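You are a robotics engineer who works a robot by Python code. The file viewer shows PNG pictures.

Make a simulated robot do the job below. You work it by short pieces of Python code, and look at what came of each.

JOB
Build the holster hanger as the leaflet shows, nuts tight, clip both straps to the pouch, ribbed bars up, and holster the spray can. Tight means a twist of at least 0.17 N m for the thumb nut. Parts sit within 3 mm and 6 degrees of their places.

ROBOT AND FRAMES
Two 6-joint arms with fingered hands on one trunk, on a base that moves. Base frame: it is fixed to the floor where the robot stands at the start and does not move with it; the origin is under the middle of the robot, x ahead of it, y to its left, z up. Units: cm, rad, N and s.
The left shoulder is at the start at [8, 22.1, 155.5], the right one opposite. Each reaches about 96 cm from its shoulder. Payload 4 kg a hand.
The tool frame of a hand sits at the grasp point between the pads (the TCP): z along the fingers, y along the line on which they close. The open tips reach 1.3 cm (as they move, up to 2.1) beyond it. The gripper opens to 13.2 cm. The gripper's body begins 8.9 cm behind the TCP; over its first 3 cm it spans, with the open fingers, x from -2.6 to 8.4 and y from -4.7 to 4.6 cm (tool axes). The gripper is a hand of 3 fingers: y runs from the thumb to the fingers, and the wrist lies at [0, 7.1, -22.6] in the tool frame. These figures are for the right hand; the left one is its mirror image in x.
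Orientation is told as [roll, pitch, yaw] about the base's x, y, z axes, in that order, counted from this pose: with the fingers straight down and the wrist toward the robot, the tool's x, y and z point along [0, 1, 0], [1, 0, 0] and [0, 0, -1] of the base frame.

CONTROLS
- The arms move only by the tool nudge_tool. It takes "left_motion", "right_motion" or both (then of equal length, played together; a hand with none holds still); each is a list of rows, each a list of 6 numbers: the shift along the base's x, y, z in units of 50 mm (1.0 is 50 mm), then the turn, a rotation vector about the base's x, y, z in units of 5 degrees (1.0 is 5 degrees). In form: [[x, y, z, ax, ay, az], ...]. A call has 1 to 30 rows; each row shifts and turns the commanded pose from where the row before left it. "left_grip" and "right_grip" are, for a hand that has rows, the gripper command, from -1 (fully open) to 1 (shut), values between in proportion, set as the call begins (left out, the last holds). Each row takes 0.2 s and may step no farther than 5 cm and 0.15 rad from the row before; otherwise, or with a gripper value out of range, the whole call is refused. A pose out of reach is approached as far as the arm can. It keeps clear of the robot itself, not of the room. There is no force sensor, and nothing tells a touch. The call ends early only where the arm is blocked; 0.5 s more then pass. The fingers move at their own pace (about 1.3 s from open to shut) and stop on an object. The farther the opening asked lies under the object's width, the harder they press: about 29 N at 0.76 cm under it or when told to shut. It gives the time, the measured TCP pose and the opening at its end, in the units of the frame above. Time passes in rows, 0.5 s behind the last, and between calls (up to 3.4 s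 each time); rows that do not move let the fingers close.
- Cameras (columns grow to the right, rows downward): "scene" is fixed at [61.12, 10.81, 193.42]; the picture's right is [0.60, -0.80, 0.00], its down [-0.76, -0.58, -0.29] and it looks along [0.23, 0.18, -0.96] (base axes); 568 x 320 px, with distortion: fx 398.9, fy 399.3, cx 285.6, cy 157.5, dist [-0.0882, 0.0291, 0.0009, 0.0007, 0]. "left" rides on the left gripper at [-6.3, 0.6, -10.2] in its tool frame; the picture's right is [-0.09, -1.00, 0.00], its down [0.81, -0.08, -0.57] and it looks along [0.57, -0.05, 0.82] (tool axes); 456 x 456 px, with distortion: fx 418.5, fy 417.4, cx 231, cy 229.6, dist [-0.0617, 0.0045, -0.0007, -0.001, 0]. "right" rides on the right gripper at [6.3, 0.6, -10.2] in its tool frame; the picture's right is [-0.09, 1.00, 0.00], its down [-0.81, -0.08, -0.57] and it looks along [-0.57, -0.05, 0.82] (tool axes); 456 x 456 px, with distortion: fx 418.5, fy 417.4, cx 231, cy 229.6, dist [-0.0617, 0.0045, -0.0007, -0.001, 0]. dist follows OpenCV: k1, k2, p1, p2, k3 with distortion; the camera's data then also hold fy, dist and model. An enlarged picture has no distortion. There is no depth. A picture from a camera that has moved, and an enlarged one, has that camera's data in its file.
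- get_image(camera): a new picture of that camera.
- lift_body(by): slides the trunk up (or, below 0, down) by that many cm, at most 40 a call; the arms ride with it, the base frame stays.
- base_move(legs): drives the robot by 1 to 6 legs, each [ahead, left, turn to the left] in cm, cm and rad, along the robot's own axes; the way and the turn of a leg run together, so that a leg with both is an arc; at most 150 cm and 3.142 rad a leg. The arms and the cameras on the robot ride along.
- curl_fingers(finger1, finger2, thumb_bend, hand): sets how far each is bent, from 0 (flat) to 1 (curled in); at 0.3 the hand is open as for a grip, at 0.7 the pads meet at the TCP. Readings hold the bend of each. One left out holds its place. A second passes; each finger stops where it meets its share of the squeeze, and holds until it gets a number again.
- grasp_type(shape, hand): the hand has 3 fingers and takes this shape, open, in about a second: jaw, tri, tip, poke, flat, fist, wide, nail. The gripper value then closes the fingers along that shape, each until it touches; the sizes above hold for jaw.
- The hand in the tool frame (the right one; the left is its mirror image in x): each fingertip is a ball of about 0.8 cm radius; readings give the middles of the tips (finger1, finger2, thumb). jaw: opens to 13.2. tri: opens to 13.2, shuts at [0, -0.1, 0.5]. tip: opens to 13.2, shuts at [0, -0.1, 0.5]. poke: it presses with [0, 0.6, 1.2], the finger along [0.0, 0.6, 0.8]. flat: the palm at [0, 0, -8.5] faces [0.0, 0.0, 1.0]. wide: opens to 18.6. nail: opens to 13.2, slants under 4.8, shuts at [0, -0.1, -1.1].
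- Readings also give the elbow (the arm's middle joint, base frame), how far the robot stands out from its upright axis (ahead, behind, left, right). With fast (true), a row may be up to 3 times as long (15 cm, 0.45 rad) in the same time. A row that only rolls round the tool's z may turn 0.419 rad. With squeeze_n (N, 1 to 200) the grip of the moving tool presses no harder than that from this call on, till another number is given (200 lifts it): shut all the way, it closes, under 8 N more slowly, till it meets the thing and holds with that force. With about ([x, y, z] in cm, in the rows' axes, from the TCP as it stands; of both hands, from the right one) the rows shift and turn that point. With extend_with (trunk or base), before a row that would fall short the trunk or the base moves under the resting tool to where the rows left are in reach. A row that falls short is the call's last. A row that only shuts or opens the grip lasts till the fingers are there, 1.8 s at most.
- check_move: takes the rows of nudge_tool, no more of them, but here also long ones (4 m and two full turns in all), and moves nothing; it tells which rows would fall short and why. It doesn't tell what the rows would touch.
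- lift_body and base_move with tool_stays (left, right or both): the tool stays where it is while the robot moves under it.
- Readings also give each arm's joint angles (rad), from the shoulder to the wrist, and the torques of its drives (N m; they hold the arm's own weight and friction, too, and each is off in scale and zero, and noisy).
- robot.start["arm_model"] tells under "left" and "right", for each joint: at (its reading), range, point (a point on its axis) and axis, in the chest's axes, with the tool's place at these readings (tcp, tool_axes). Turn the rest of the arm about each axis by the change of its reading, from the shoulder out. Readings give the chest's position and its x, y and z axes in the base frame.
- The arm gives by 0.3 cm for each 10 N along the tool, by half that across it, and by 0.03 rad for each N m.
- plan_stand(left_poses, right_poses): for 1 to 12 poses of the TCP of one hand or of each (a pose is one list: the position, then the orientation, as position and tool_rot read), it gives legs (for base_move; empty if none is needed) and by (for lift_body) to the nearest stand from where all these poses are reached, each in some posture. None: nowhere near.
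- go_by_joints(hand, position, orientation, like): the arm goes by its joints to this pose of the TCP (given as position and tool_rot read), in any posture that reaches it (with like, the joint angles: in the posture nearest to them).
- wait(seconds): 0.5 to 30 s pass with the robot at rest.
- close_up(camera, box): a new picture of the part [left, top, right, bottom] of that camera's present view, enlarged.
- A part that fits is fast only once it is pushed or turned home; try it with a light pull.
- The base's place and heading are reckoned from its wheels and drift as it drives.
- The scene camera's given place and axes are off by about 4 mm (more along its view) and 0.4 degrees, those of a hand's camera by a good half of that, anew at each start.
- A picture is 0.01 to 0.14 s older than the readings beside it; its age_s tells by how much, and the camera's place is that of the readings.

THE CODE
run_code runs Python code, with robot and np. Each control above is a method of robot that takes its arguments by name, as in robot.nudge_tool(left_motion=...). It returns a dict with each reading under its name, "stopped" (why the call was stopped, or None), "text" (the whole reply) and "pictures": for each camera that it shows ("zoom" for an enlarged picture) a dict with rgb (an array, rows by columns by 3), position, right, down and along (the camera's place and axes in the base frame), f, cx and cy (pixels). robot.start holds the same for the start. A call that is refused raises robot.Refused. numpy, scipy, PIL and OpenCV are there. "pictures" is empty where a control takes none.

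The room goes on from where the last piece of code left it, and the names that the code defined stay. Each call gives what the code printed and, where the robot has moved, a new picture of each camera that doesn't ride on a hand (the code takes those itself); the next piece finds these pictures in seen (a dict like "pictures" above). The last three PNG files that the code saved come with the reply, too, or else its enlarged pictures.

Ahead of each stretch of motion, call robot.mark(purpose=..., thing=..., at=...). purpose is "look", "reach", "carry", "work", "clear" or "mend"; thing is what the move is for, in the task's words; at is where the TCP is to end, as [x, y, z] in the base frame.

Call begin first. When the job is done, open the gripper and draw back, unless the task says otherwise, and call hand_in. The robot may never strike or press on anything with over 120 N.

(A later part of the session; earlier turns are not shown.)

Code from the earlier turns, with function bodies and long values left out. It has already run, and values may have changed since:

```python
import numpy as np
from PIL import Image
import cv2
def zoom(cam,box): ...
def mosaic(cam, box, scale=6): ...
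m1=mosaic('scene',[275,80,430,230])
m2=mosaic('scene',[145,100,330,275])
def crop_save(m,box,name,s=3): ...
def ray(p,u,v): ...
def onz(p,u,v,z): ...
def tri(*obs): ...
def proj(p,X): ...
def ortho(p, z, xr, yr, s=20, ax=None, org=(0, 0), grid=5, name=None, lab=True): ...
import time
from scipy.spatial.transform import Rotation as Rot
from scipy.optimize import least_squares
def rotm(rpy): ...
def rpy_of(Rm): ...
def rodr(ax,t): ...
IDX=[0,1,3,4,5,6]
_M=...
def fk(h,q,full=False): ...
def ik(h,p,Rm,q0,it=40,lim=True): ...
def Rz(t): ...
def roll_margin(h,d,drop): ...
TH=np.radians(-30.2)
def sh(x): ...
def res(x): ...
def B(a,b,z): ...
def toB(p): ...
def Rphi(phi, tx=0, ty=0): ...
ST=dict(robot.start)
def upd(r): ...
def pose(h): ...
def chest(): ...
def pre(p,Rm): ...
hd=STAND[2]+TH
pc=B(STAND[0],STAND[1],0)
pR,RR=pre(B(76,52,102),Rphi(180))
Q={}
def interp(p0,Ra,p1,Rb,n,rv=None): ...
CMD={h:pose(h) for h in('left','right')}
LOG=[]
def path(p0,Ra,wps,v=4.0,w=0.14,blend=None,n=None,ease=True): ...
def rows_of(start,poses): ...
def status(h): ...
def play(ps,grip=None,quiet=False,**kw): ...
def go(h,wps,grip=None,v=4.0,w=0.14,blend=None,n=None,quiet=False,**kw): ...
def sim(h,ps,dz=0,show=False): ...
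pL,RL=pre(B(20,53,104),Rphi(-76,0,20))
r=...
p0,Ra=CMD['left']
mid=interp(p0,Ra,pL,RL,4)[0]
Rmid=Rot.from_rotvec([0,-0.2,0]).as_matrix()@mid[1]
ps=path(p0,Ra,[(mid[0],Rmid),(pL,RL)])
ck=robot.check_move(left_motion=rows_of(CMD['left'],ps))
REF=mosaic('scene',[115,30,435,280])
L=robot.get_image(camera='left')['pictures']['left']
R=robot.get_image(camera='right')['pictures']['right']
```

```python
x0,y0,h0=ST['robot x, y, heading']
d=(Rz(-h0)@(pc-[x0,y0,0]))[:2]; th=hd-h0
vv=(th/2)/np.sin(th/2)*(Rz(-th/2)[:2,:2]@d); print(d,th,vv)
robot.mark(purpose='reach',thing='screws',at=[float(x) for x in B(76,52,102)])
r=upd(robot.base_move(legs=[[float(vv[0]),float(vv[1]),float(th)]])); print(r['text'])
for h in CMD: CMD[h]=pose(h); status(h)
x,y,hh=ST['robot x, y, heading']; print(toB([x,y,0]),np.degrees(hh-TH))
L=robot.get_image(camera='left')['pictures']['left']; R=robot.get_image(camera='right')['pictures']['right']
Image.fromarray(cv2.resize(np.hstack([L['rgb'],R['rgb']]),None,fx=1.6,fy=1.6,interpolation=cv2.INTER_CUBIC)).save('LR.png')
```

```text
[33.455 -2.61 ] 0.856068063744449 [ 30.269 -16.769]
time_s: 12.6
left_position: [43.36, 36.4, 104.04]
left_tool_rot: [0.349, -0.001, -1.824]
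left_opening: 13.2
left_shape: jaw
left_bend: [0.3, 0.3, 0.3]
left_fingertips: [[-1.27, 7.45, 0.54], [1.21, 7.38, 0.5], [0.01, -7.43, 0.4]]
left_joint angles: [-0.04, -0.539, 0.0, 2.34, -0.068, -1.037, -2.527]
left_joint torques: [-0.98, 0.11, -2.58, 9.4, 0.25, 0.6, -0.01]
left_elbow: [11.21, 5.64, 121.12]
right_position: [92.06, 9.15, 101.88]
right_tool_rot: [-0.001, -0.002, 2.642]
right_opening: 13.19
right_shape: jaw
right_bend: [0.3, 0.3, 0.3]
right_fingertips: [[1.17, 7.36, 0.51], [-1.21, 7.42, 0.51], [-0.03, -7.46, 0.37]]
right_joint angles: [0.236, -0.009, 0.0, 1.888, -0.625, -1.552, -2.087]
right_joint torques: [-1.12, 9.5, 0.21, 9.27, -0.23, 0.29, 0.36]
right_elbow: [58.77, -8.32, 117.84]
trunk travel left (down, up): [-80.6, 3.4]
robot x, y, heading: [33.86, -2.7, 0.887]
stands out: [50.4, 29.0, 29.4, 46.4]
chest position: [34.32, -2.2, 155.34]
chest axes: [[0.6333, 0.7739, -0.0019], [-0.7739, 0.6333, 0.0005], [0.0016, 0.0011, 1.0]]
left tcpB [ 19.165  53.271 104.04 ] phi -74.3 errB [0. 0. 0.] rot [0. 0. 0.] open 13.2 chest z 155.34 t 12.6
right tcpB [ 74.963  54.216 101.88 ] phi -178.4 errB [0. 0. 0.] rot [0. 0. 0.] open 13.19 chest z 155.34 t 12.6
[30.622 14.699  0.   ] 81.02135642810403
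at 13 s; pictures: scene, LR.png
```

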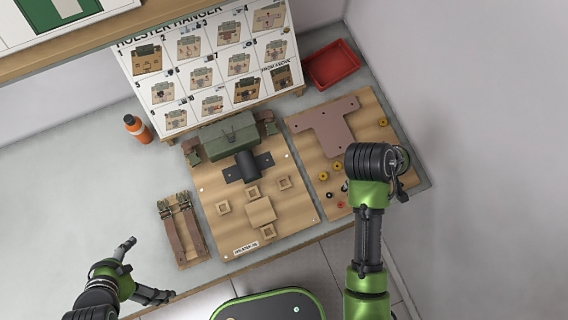

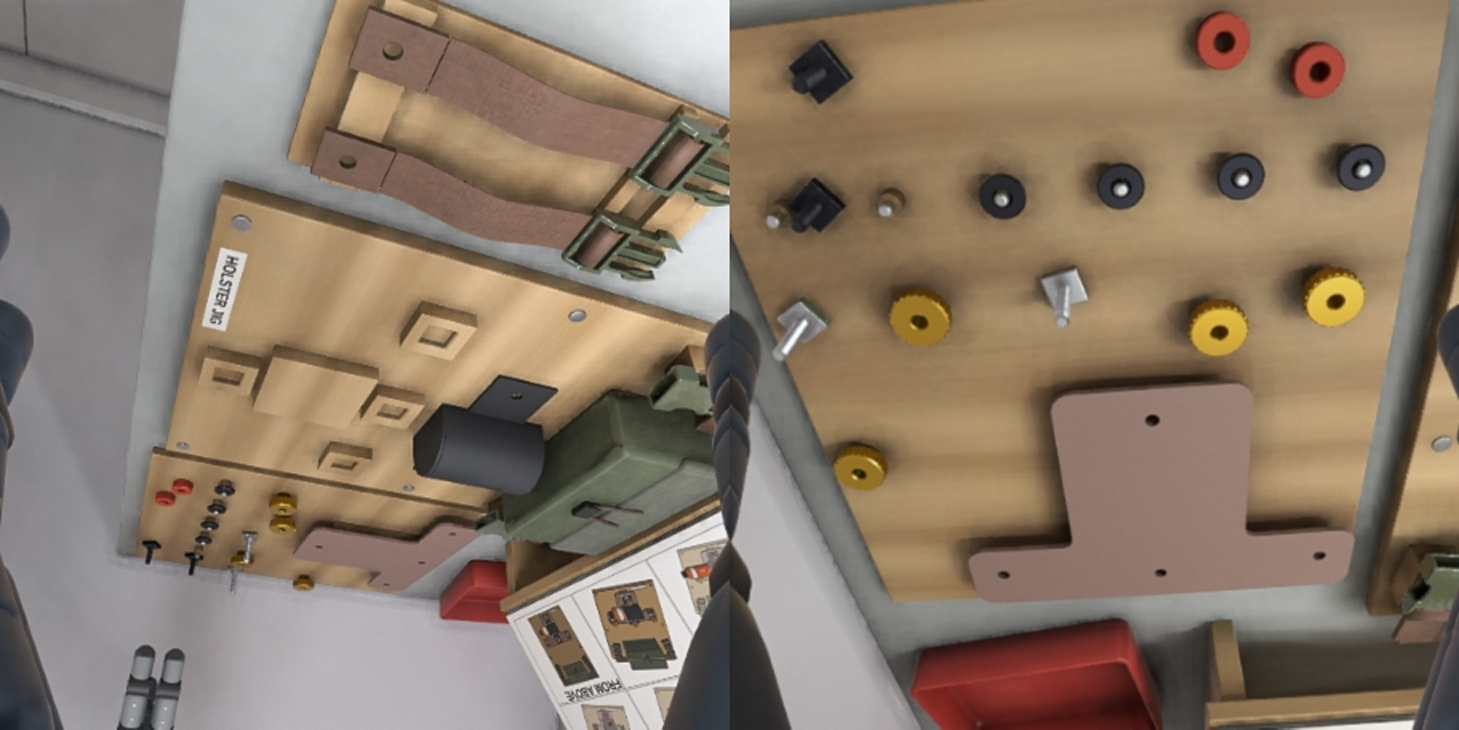

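```python
t=time.time()
V={}
def snap(name,cam,box=(0,0,456,456),scale=4):
    m_=mosaic(cam,list(box),scale=scale); m_['cam']=cam
    if cam!='scene': m_['tcp'],m_['R']=pose(cam); m_['cmd']=CMD[cam]
    V[name]=m_; return m_
a=snap('L1','left'); b=snap('R1','right'); print(time.time()-t)
Image.fromarray(a['rgb']).save('L1.png');Image.fromarray(b['rgb']).save('R1.png')
print(a['position'],a['right'],a['down'],a['along'],a['f'])
```

```text
58.356520891189575
[ 34.13  38.08 111.5 ] [ 0.163  0.986 -0.035] [ 0.57  -0.065  0.819] [ 0.805 -0.153 -0.573] 1608.2
at 13 s; pictures: L1.png, R1.png
```

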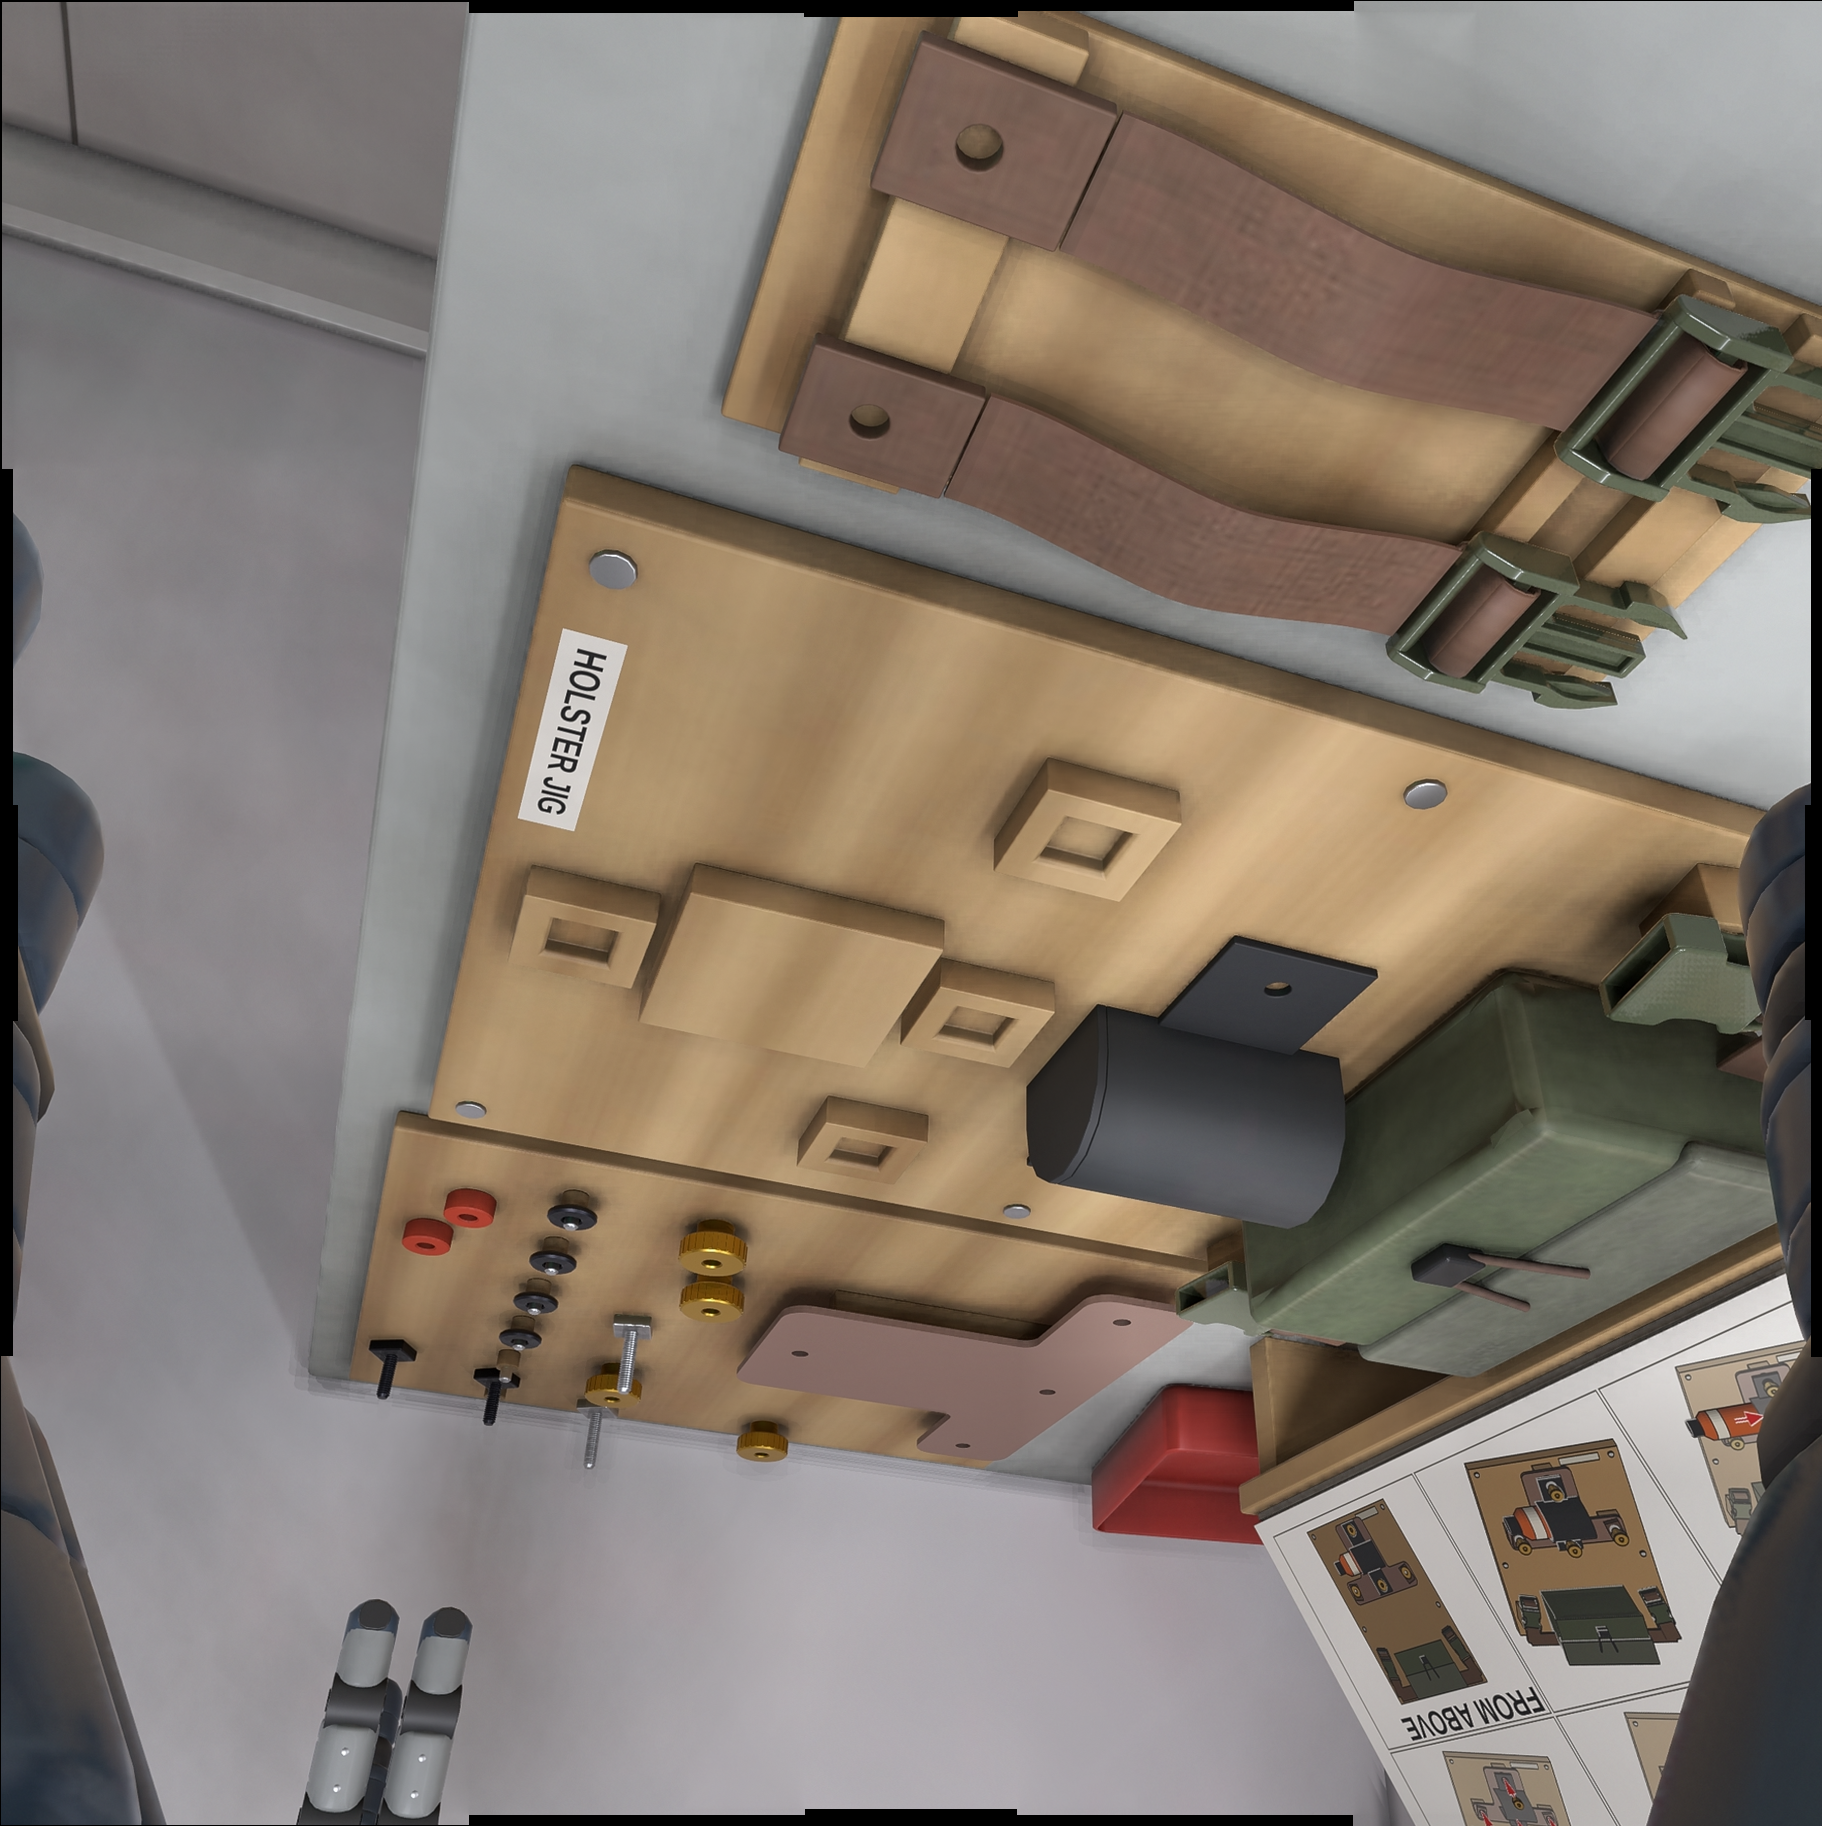

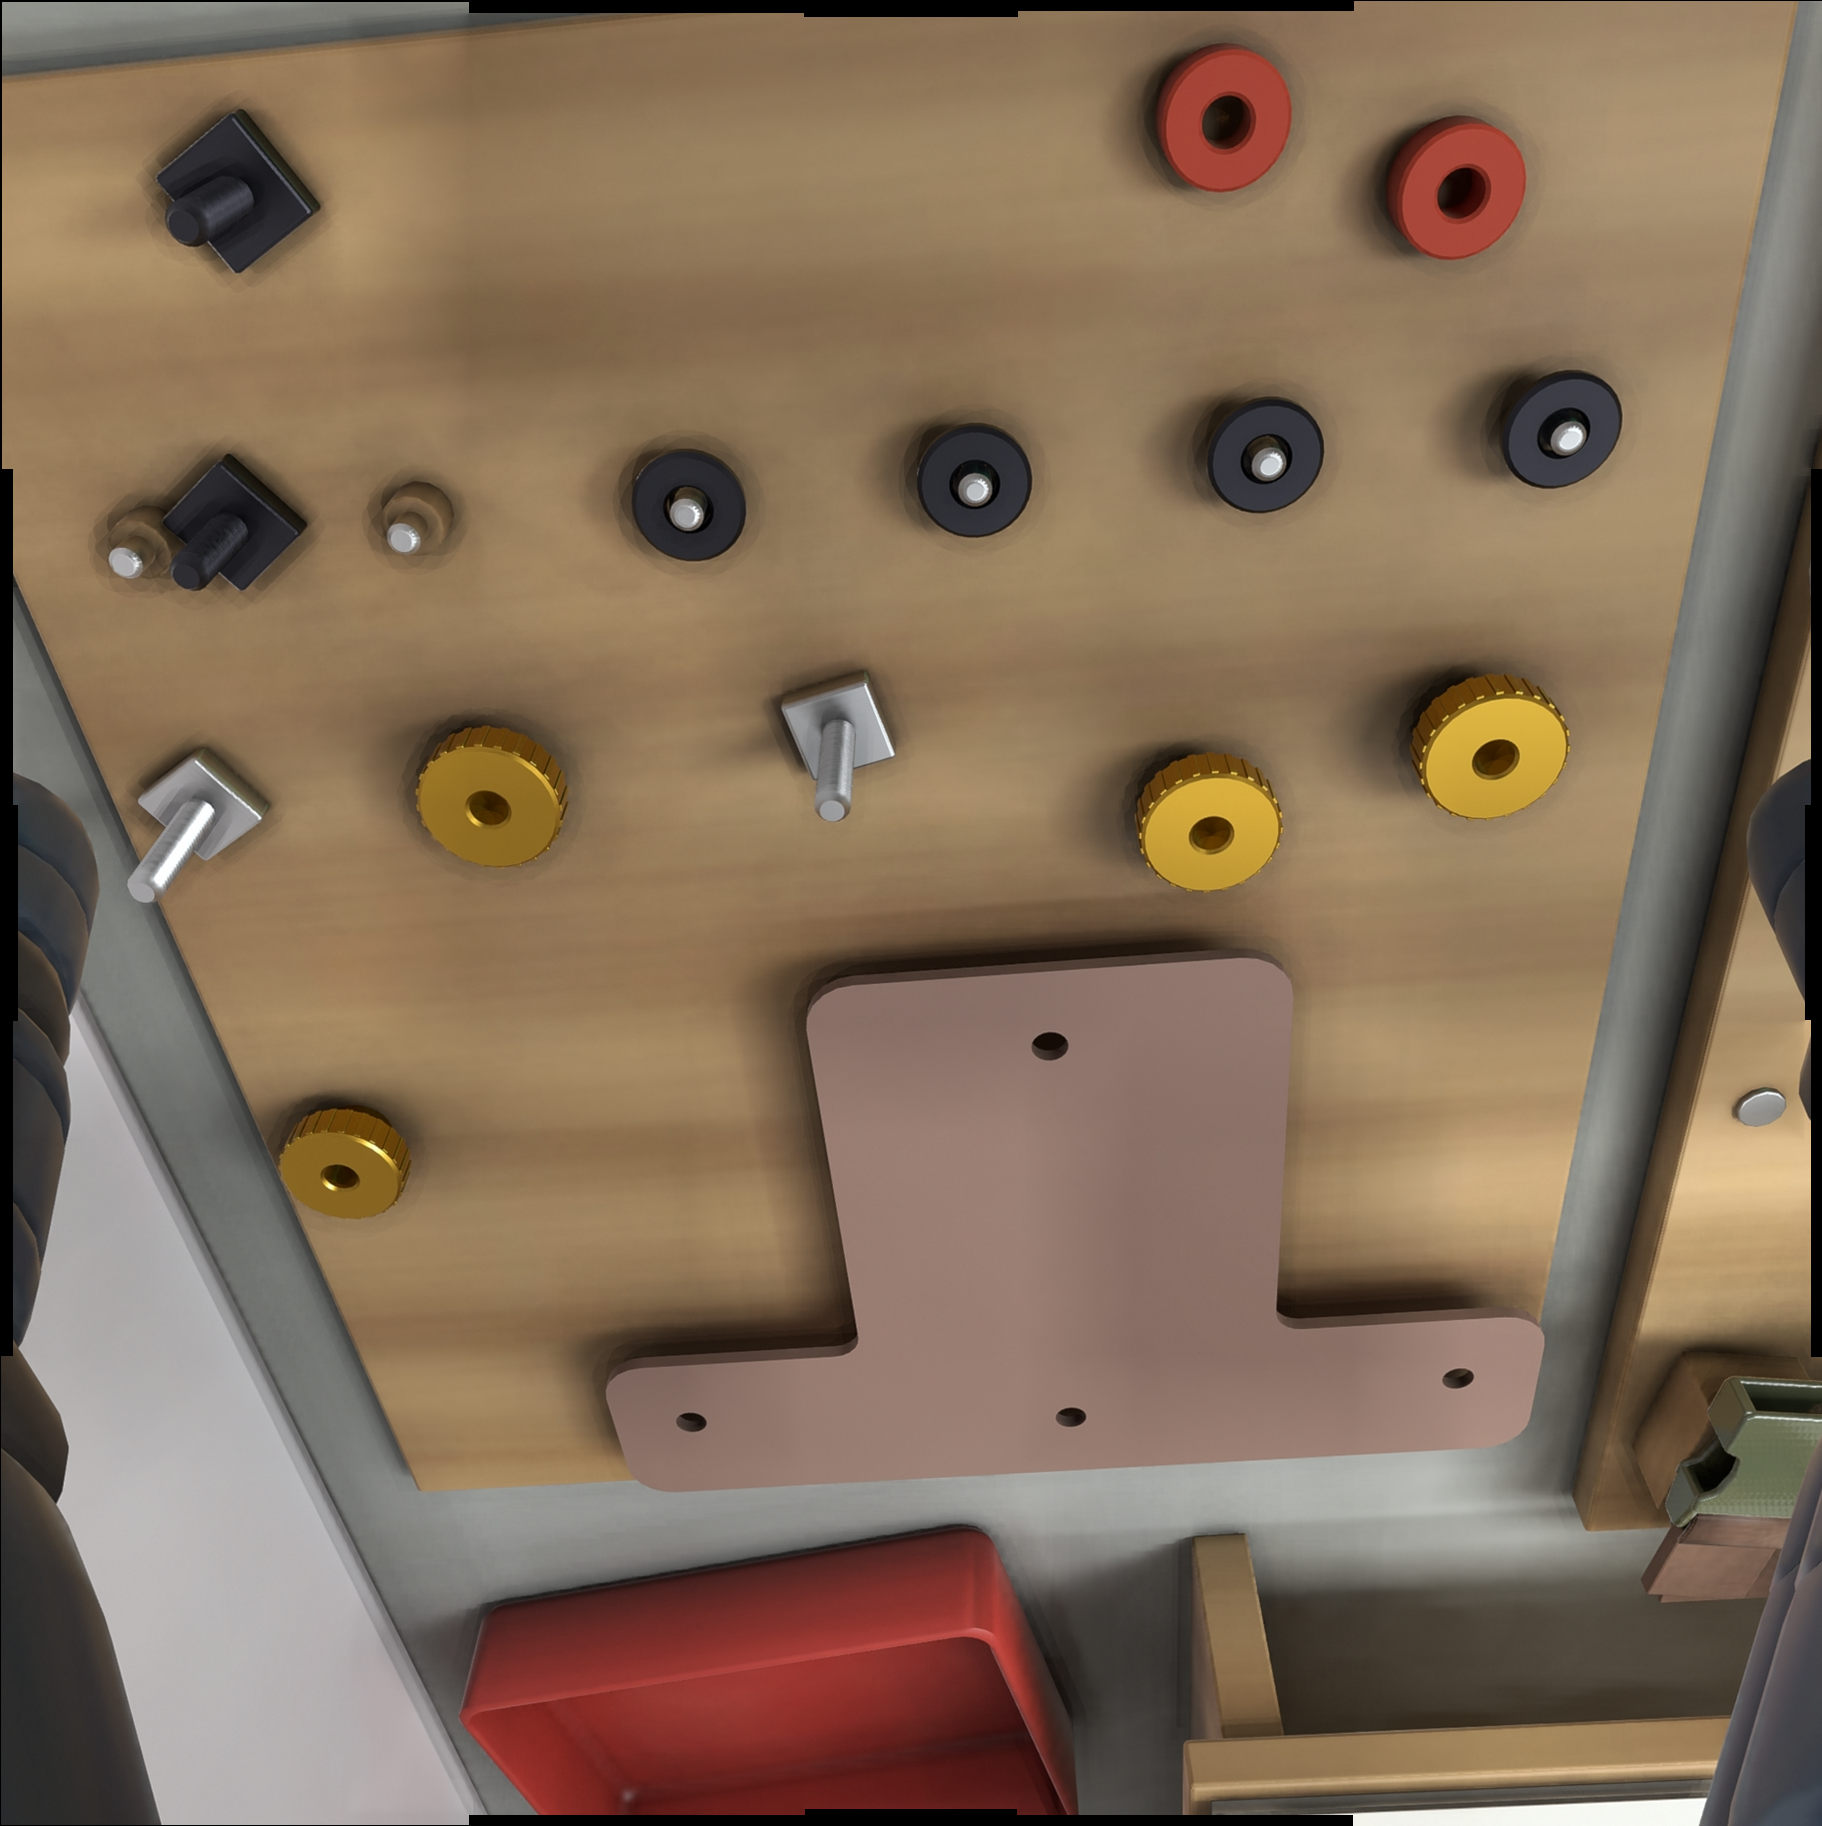

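```python
def rig(p): # camera matrix with columns right, down, along (orthonormal)
    return Rot.from_matrix(np.array([p['right'],p['down'],p['along']]).T).as_matrix()
for n_,m_ in (('S1',m1),('S2',m2),('REF',REF)): m_['cam']='scene'; V[n_]=m_
OBS={}  # view -> {name:(u,v)}
OBS['L1']=dict(tab1=(979,147.5),tab2=(869.5,421),rFL=(613,571),rBL=(1425.5,795),rFR=(470.5,1110),rBR=(1016.5,1212),hoL=(1277.5,989.5),TF=(799.5,1353.5),TL=(1121.5,1322.5),TC=(1047,1392),TR=(962.5,1445.5),sp1=(469,1217),sp2=(425.5,1246),n1=(711,1263.5),n2=(709.5,1311.5),n4=(762,1455),lb1=(563,629),lb2=(627,645),lb3=(575,830),lb4=(518,819))
OBS['R1']=dict(TF=(1049.5,1046),TL=(1457.5,1378),TC=(1070.5,1417),TR=(691,1421.5),rBR=(1762,1108),sp1=(1463.5,191),sp2=(1228,121.5),p1=(1570,438.5),p2=(1269,465),p3=(975,491),p4=(686,516),p5=(402.5,540),p6=(123,563),n1=(1495.5,759),n2=(1211,835),n3=(488,808),n4=(340,1177),s1=(832,811),s2=(142.5,889),k1=(187,577),k2=(182,224))
OBS['S1']=dict(TL=(126.5,278),TC=(289.5,202),TR=(459.5,148),TF=(387.5,404.5),n1=(285,574),n2=(369.5,514.5),n3=(626,446),n4=(644.5,253),sp1=(390,743.5),sp2=(468.5,740),p1=(323,686),p2=(412.5,648.5),p3=(501,611.5),p4=(589.5,575),p5=(676,539),p6=(762,503),s1=(519.5,494),s2=(740,390.5),rBR=(71,453.5),rFR=(236,830))
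def o2uv(p,u,v,z,xr,yr,s): return tuple(proj(p,B(xr[0]+(u+.5)/s,yr[1]-(v+.5)/s,z)))
OBS['REF']={k:o2uv(REF,u,v,87.7,(20,64),(46,90),30) for k,(u,v) in dict(tab1=(126,1050.5),tab2=(290,1050.5),rFL=(459,1162),rBL=(459,588),rFR=(1211,1163),rBR=(1212,589),hoL=(712,559),hoR=(1047,559.5),lb1=(522.5,1183),lb2=(522.5,1142),lb3=(731,1142),lb4=(731,1183)).items()}
OBS['L1'].update(k2=(383.5,1395),k1=(489,1421),s1=(625,1390),s2=(589.5,1465))
HE={'left':np.zeros(6),'right':np.zeros(6)}   # hand-eye corrections in the tool frame (shift cm, rotvec)
SC=np.zeros(6); VC={}; PTS={}
def campose(name,he,sc,vc):
    p=V[name]; C=np.array(p['position'],float); Rc=rig(p)
    if p['cam']=='scene':
        return C+sc[:3],Rot.from_rotvec(sc[3:]).as_matrix()@Rc
    e=he[p['cam']]; Rt=p['R']
    C=C+Rt@e[:3]; Rc=Rot.from_rotvec(Rt@e[3:]).as_matrix()@Rc
    if vc is not None:
        Q=Rot.from_rotvec(vc[3:]).as_matrix(); C=p['tcp']+vc[:3]+Q@(C-p['tcp']); Rc=Q@Rc
    return C,Rc
def cam(name):
    C,Rc=campose(name,HE,SC,VC.get(name)); q=dict(V[name]); q.update(position=C,right=Rc[:,0],down=Rc[:,1],along=Rc[:,2]); return q
LEVEL=[['rFL','rBL','rFR','rBR'],['p1','p2','p3','p4','p5','p6'],['TF','TL','TC','TR'],['n1','n2','n3','n4'],['sp1','sp2'],['s1','s2'],['k1','k2'],['lb1','lb2','lb3','lb4'],['hoL','hoR'],['tab1','tab2']]
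SIG={}
def bundle(verbose=True,sp=0.06,sr=0.0015):
    global SC
    views=[v for v in OBS if v in V]; hv=[v for v in views if V[v]['cam']!='scene']
    names=sorted({k for v in views for k in OBS[v]})
    for k in names:
        if k not in PTS:
            ob=[(cam(v),*OBS[v][k]) for v in views if k in OBS[v]]
            PTS[k]=tri(*ob)[0] if len({tuple(np.round(o[0]['position'])) for o in ob})>1 else onz(*ob[0],87.5)
    x0=np.r_[SC,HE['left'],HE['right'],np.concatenate([VC.get(v,np.zeros(6)) for v in hv]),np.concatenate([PTS[k] for k in names])]
    ni={k:i for i,k in enumerate(names)}
    ob={v:(np.array([ni[k] for k in OBS[v]]),np.array(list(OBS[v].values()),float)) for v in views}
    def un(x): return x[:6],{'left':x[6:12],'right':x[12:18]},{v:x[18+6*i:24+6*i] for i,v in enumerate(hv)},x[18+6*len(hv):].reshape(-1,3)
    def f(x,parts=False):
        sc,he,vc,X=un(x); out=[];pr={}
        for v in views:
            C,Rc=campose(v,he,sc,vc.get(v)); Y=(X[ob[v][0]]-C)@Rc; p=V[v]
            e=np.c_[Y[:,0]/Y[:,2]*p['f']+p['cx'],Y[:,1]/Y[:,2]*p['f']+p['cy']]-ob[v][1]
            pr[v]=e; out.append((e/SIG.get(v,0.6 if p['cam']=='scene' else 1.0)).ravel())
        if parts: return pr
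        out.append(sc/np.array([3,3,.6,.008,.008,.04]))
        for h in he: out.append(he[h]/np.array([.2,.2,.2,.004,.004,.004]))
        for v in hv: out.append(vc[v]/np.array([sp]*3+[sr]*3))
        for g in LEVEL:
            ii=[ni[k] for k in g if k in ni]
            if len(ii)>1: out.append((X[ii,2]-X[ii,2].mean())/0.015)
        return np.concatenate(out)
    s=least_squares(f,x0,loss='soft_l1',f_scale=2.0,x_scale='jac',max_nfev=40)
    SC,he,vc,X=un(s.x); HE.update(he); VC.update(vc)
    for k,i in ni.items(): PTS[k]=X[i]
    pr=f(s.x,True)
    if verbose:
        print('scene',SC,'\nHE',HE)
        for v in views:
            e=np.linalg.norm(pr[v],axis=1); print(v,'rms %.2f'%np.sqrt((e**2).mean()),VC.get(v),{k:round(float(x),1) for k,x in zip(OBS[v],e) if x>2.2})
bundle()
for k in PTS: print(k,toB(PTS[k]))
```

```text
scene [ 0.034  1.253 -0.026 -0.004  0.004  0.025] 
HE {'left': array([ 0.016,  0.006, -0.06 , -0.001,  0.001, -0.001]), 'right': array([-0.002, -0.006,  0.058,  0.001, -0.002,  0.001])}
L1 rms 0.61 [-0.001 -0.     0.005 -0.    -0.     0.   ] {}
R1 rms 0.47 [ 0.001 -0.    -0.005  0.    -0.    -0.   ] {}
S1 rms 0.48 None {}
REF rms 0.19 None {}
TC [73.222 78.904 88.263]
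TF [73.495 67.748 88.261]
TL [64.462 78.114 88.26 ]
TR [82.005 78.5   88.261]
hoL [42.182 71.749 87.446]
hoR [53.348 72.01  87.446]
k1 [86.406 56.975 89.036]
k2 [84.821 52.049 89.034]
lb1 [36.347 50.825 87.171]
lb2 [36.303 52.198 87.167]
lb3 [43.273 52.383 87.164]
lb4 [43.331 50.996 87.174]
n1 [65.851 61.956 88.246]
n2 [70.589 63.154 88.248]
n3 [83.044 61.81  88.241]
n4 [88.    70.285 88.244]
p1 [65.443 56.557 88.069]
p2 [69.931 56.669 88.069]
p3 [74.401 56.781 88.07 ]
p4 [78.882 56.881 88.072]
p5 [83.347 56.978 88.071]
p6 [87.826 57.07  88.07 ]
rBL [33.737 70.634 87.257]
rBR [58.888 71.204 87.262]
rFL [34.208 51.468 87.259]
rFR [59.356 52.052 87.259]
s1 [76.977 61.298 89.768]
s2 [88.6   62.08  89.761]
sp1 [67.322 53.086 87.536]
sp2 [70.682 51.962 87.544]
tab1 [23.03  54.899 87.515]
tab2 [28.514 55.027 87.517]
at 13 s; pictures: none, as the robot has not moved
```

```python
def bench_angle():
    d=(PTS['rBR']-PTS['rBL'])+(PTS['rFR']-PTS['rFL'])+(PTS['p6']-PTS['p1'])
    return np.arctan2(d[1],d[0])
TH=bench_angle(); print(np.degrees(TH))
for k in PTS: print(k,toB(PTS[k]))
cL,cR_,cS,cREF=cam('L1'),cam('R1'),cam('S1'),cam('REF')
print('nestL corner',toB(tri((cL,1049,787),(cREF,*o2uv(REF,520,845,87.7,(20,64),(46,90),30)))[0]))
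print('wall',toB(onz(cR_,300,1424,85.9)),toB(onz(cR_,470,1800,85.9)),toB(onz(cR_,80,990,85.9)))
print('tray corner',toB(tri((cR_,420,1490),(cS,566,36))[0]), 'tray fl',toB(tri((cL,397,1127),(cS,324,847))[0]))
ortho(cR_,87.3,(74,94),(47,63),s=60,ax=TH,grid=1,name='o.png');
ortho(cREF,88.1,(34,62),(48,76),s=40,ax=TH,grid=1,name='o2.png');
ortho(cL,88.1,(34,62),(48,76),s=40,ax=TH,grid=1,name='o3.png');
```

```text
-28.885532862070463
TC [75.013 77.204 88.263]
TF [75.029 66.044 88.261]
TL [66.237 76.614 88.26 ]
TR [83.784 76.599 88.261]
hoL [43.816 70.762 87.446]
hoR [54.986 70.767 87.446]
k1 [87.691 54.977 89.036]
k2 [85.993 50.089 89.034]
lb1 [37.503 49.978 87.171]
lb2 [37.491 51.352 87.167]
lb3 [44.464 51.376 87.164]
lb4 [44.49  49.989 87.174]
n1 [67.255 60.429 88.246]
n2 [72.019 61.518 88.248]
n3 [84.44  59.889 88.241]
n4 [89.589 68.248 88.244]
p1 [66.723 55.041 88.069]
p2 [71.212 55.05  88.069]
p3 [75.684 55.059 88.07 ]
p4 [80.167 55.056 88.072]
p5 [84.632 55.051 88.071]
p6 [89.112 55.04  88.07 ]
rBL [35.349 69.841 87.257]
rBR [60.506 69.835 87.262]
rFL [35.38  50.67  87.259]
rFR [60.534 50.677 87.259]
s1 [78.363 59.516 89.768]
s2 [90.001 60.031 89.761]
sp1 [68.522 51.528 87.536]
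sp2 [71.855 50.327 87.544]
tab1 [24.283 54.357 87.515]
tab2 [29.768 54.358 87.517]
nestL corner [36.302 61.211 89.14 ]
wall [94.551 78.847 85.9  ] [95.039 98.1   85.9  ] [94.681 64.766 85.9  ]
tray corner [91.713 80.546 86.842] tray fl [63.956 48.49  86.692]
at 13 s; pictures: o.png, o2.png, o3.png
```

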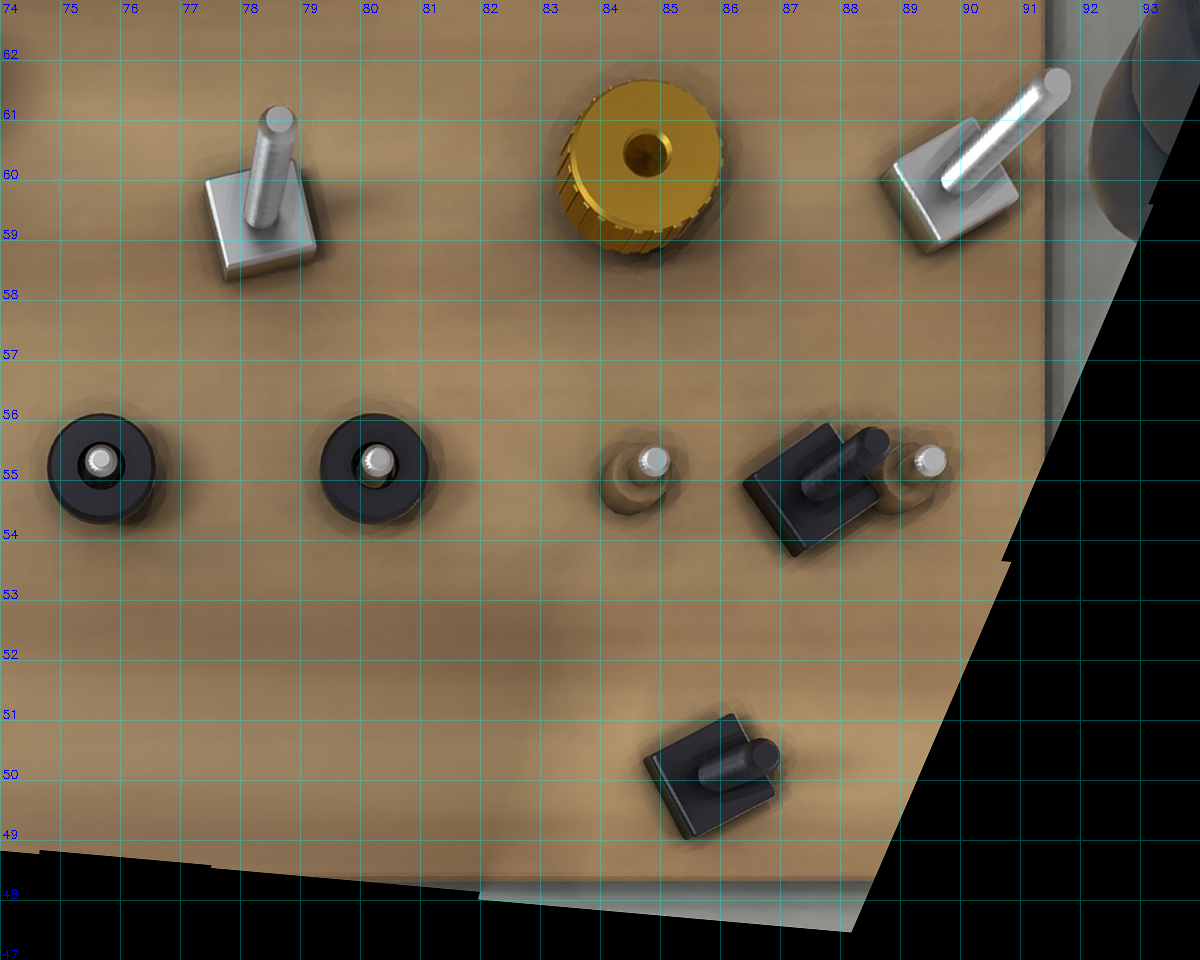

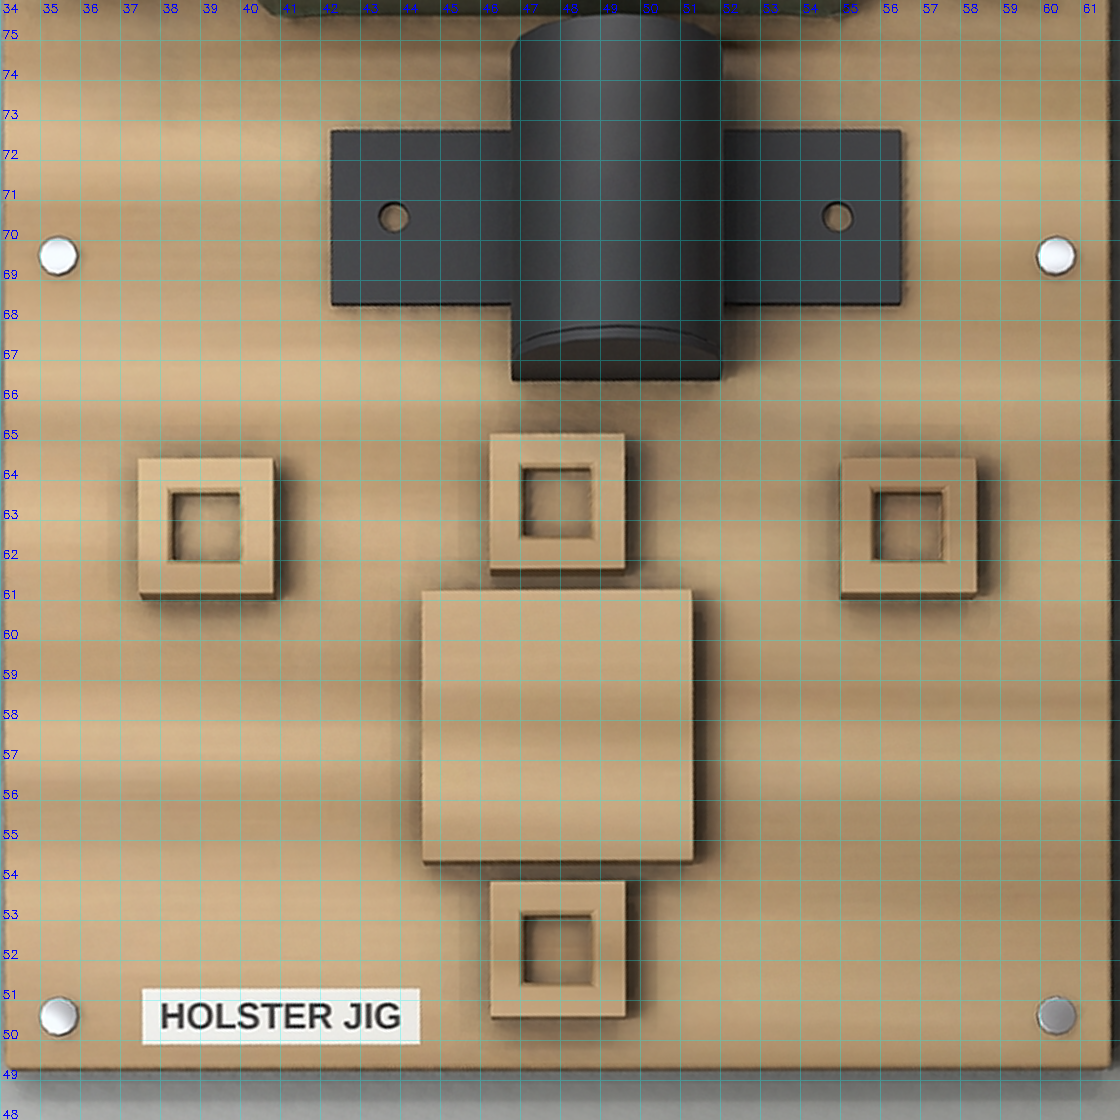

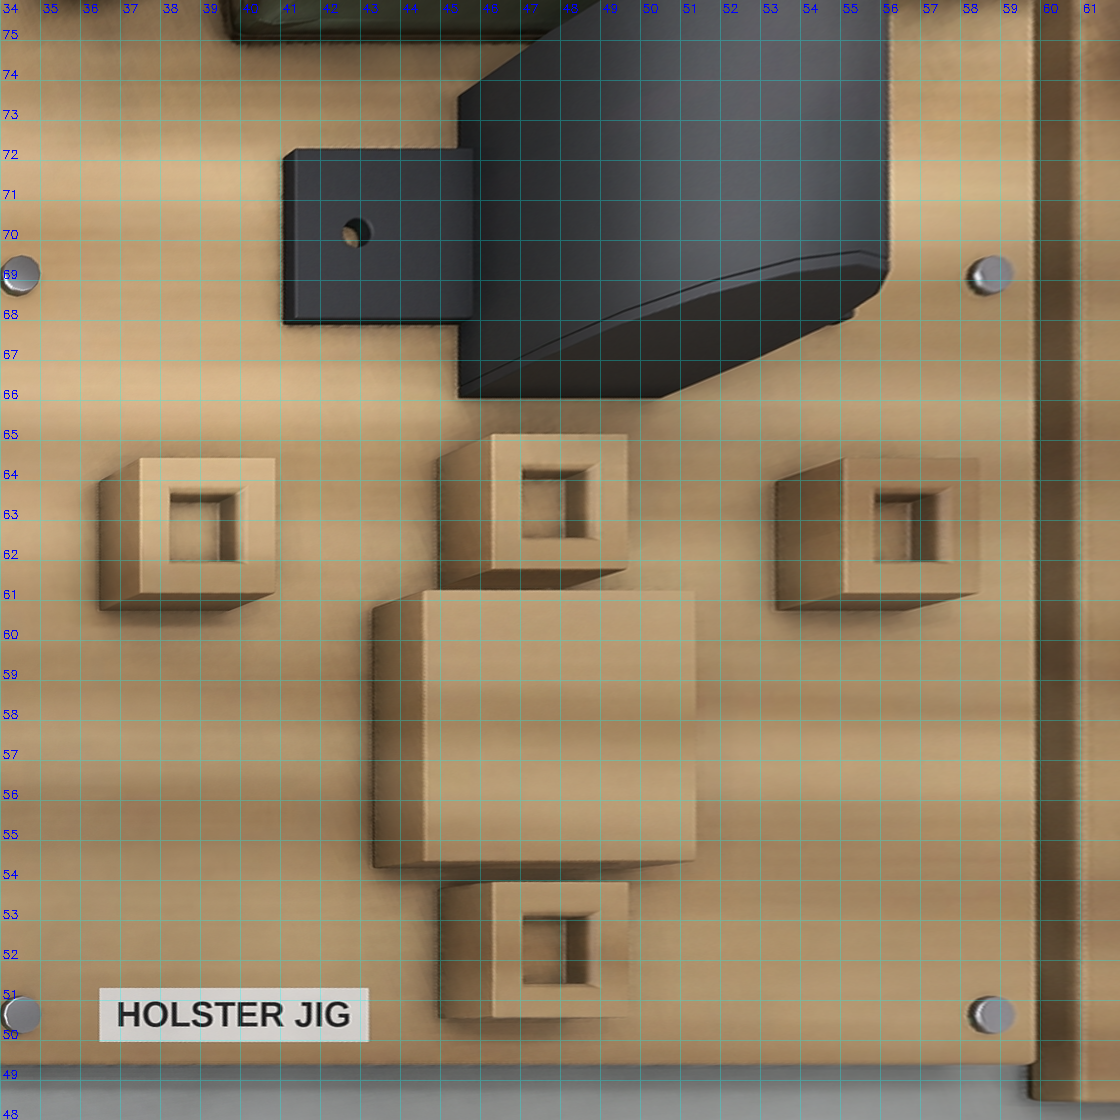

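```python
NEST=dict(L=(39.17,62.86),C=(47.94,63.47),R=(56.72,62.86),F=(47.96,52.27))
robot.mark(purpose='reach',thing='silver screw',at=[float(x) for x in B(78.36,59.52,89)])
r=upd(robot.grasp_type(shape='tip',hand='right'))
print({k:v for k,v in r.items() if k.startswith('right')})
cp,cR=chest()
for h,ks in(('left','LF'),('right','CR')):
    s_=toB(cp+cR@_M[h]['pt'][0]); print(h,s_,{k:round(float(np.linalg.norm(s_[:2]-NEST[k])),1) for k in NEST})
```

```text
{'right_position': [91.96, 9.01, 102.06], 'right_tool_rot': [-0.001, -0.002, 2.642], 'right_opening': 13.19, 'right_shape': 'tip', 'right_bend': [0.3, 0.3, 0.3], 'right_fingertips': [[1.17, 7.36, 0.51], [-1.21, 7.42, 0.51], [-0.03, -7.46, 0.37]], 'right_joint angles': [0.236, -0.009, 0.0, 1.89, -0.625, -1.552, -2.087], 'right_joint torques': [-1.83, 9.5, -0.26, 8.81, -0.25, 0.41, 0.45], 'right_elbow': [58.77, -8.32, 117.84]}
left [ 10.602  25.576 165.717] {'L': 47.0, 'C': 53.2, 'R': 59.3, 'F': 45.9}
right [ 54.035  17.598 165.678] {'L': 47.6, 'C': 46.3, 'R': 45.3, 'F': 35.2}
at 13 s; pictures: scene
```

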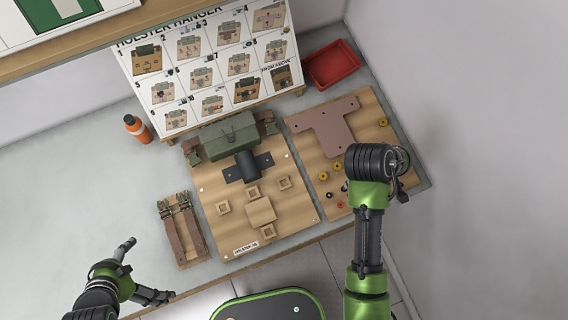

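```python
def G(o): return float(np.clip(1-2*o/13.2,-1,1))
def mark(p,t,at): robot.mark(purpose=p,thing=t,at=[round(float(x),2) for x in at])
def view(camn,name=None,box=None,s=2):
    p=robot.get_image(camera=camn)['pictures'][camn] if box is None else zoom(camn,box)
    if name: Image.fromarray(cv2.resize(p['rgb'],None,fx=s,fy=s,interpolation=cv2.INTER_CUBIC)).save(name)
    return p
tg=B(78.36,59.52,93.5)
ps=path(*CMD['right'],[(tg,Rphi(194.7))],v=2.0); sim('right',ps)
mark('reach','silver screw',B(78.36,59.52,89))
play({'right':ps},{'right':G(2.0)})
print({k:v for k,v in ST.items() if k.startswith('right')})
view('right','a.png');
uv=proj(view('left'),tg); print(uv)
view('left','b.png',box=[uv[0]-57,uv[1]-65,uv[0]+57,uv[1]+49]);
```

```text
sim right rows 8 worst 0.01 margin 0.47 jump 0.07 q [ 0.231  0.149  0.     1.448 -0.577 -1.186 -2.133]
right tcpB [78.338 59.265 93.71 ] phi -165.4 errB [-0.022 -0.255  0.21 ] rot [ 0.003 -0.    -0.002] open 2.32 chest z 155.3 t 15.6
{'right_position': [97.22, 14.05, 93.71], 'right_tool_rot': [-0.003, 0.001, 2.892], 'right_opening': 2.32, 'right_shape': 'tip', 'right_bend': [0.65, 0.65, 0.64], 'right_fingertips': [[1.2, 1.69, 0.45], [-1.27, 1.72, 0.43], [0.05, -1.61, 0.16]], 'right_joint angles': [0.239, 0.131, 0.0, 1.48, -0.571, -1.189, -2.142], 'right_joint torques': [-1.06, 12.6, -0.43, 10.41, -0.19, 0.44, 0.47], 'right_elbow': [62.98, -5.08, 118.97], "right joints allow a turn about the tool's z of": [1.571, -0.698]}
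[152.061 374.119]
at 16 s; pictures: scene, a.png, b.png
```

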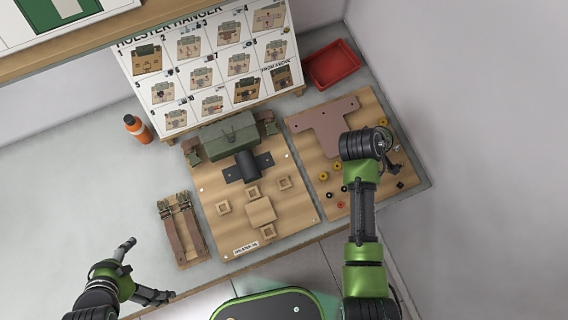

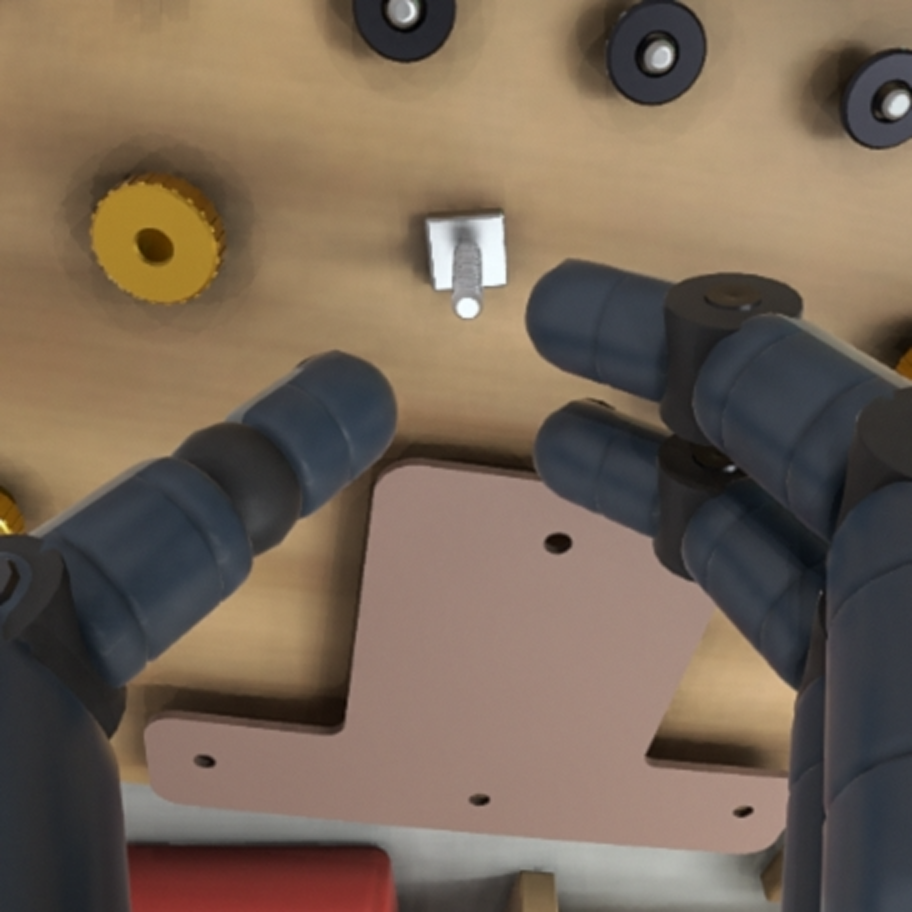

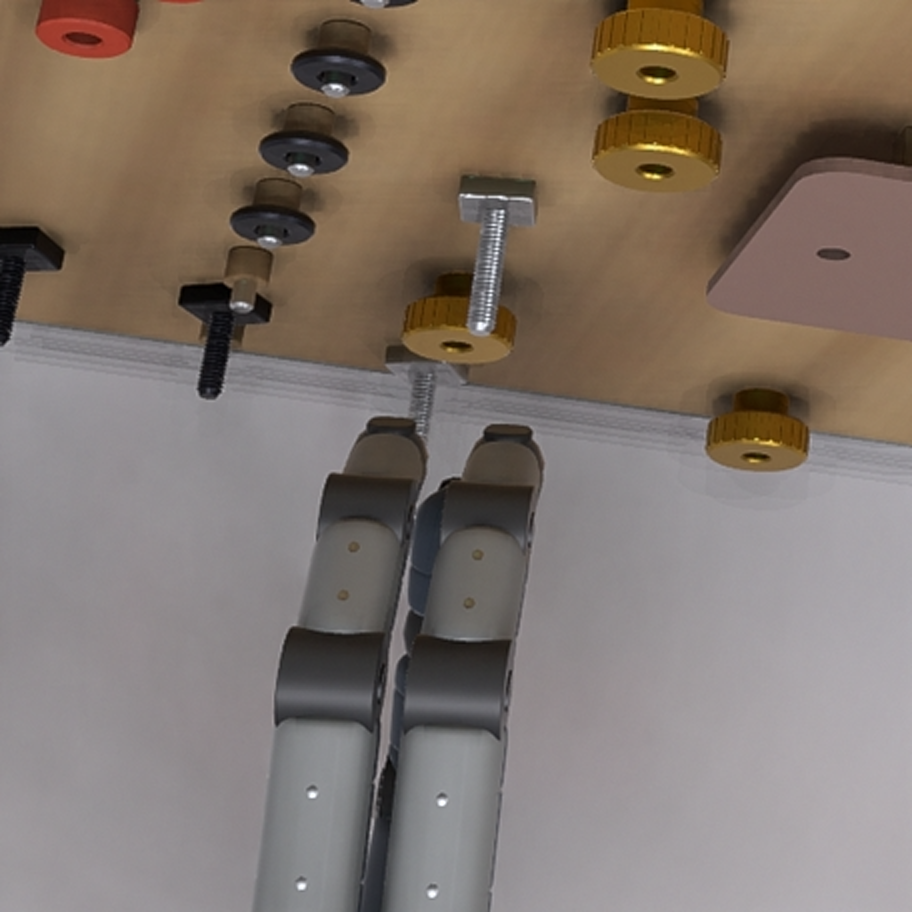

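```python
a=snap('R2','right',box=(30,0,456,420),scale=3)
c=cam('R2')
im=a['rgb'].copy()
for k in PTS:
    u,v=proj(c,PTS[k])
    if 0<u<im.shape[1] and 0<v<im.shape[0]:
        cv2.drawMarker(im,(int(round(u)),int(round(v))),(0,255,0),cv2.MARKER_CROSS,8,1); print(k,round(u,1),round(v,1))
def sphere_outline(c,X,r,n=72):
    d=X-c['position']; L_=np.linalg.norm(d); d=d/L_
    e1=np.cross(d,[0.3,0.5,0.8]);e1/=np.linalg.norm(e1);e2=np.cross(d,e1); t=np.linspace(0,2*np.pi,n,endpoint=False)
    rr=r*np.sqrt(1-r*r/L_/L_)
    return proj(c,X-d*r*r/L_+rr*(np.outer(np.cos(t),e1)+np.outer(np.sin(t),e2)))
for ft in ST['right_fingertips']:
    for u,v in sphere_outline(c,a['tcp']+a['R']@np.array(ft),0.8): cv2.circle(im,(int(round(u)),int(round(v))),1,(255,0,0),-1)
Image.fromarray(im).save('a.png')
```

```text
TC 628.2 1194.3
TF 741.5 816.0
TL 1018.3 1216.2
TR 223.6 1138.7
n2 1007.3 613.2
n3 150.1 379.0
p2 1255.8 161.8
p3 896.9 96.8
p4 516.2 26.7
s1 609.1 471.5
at 16 s; pictures: a.png
```

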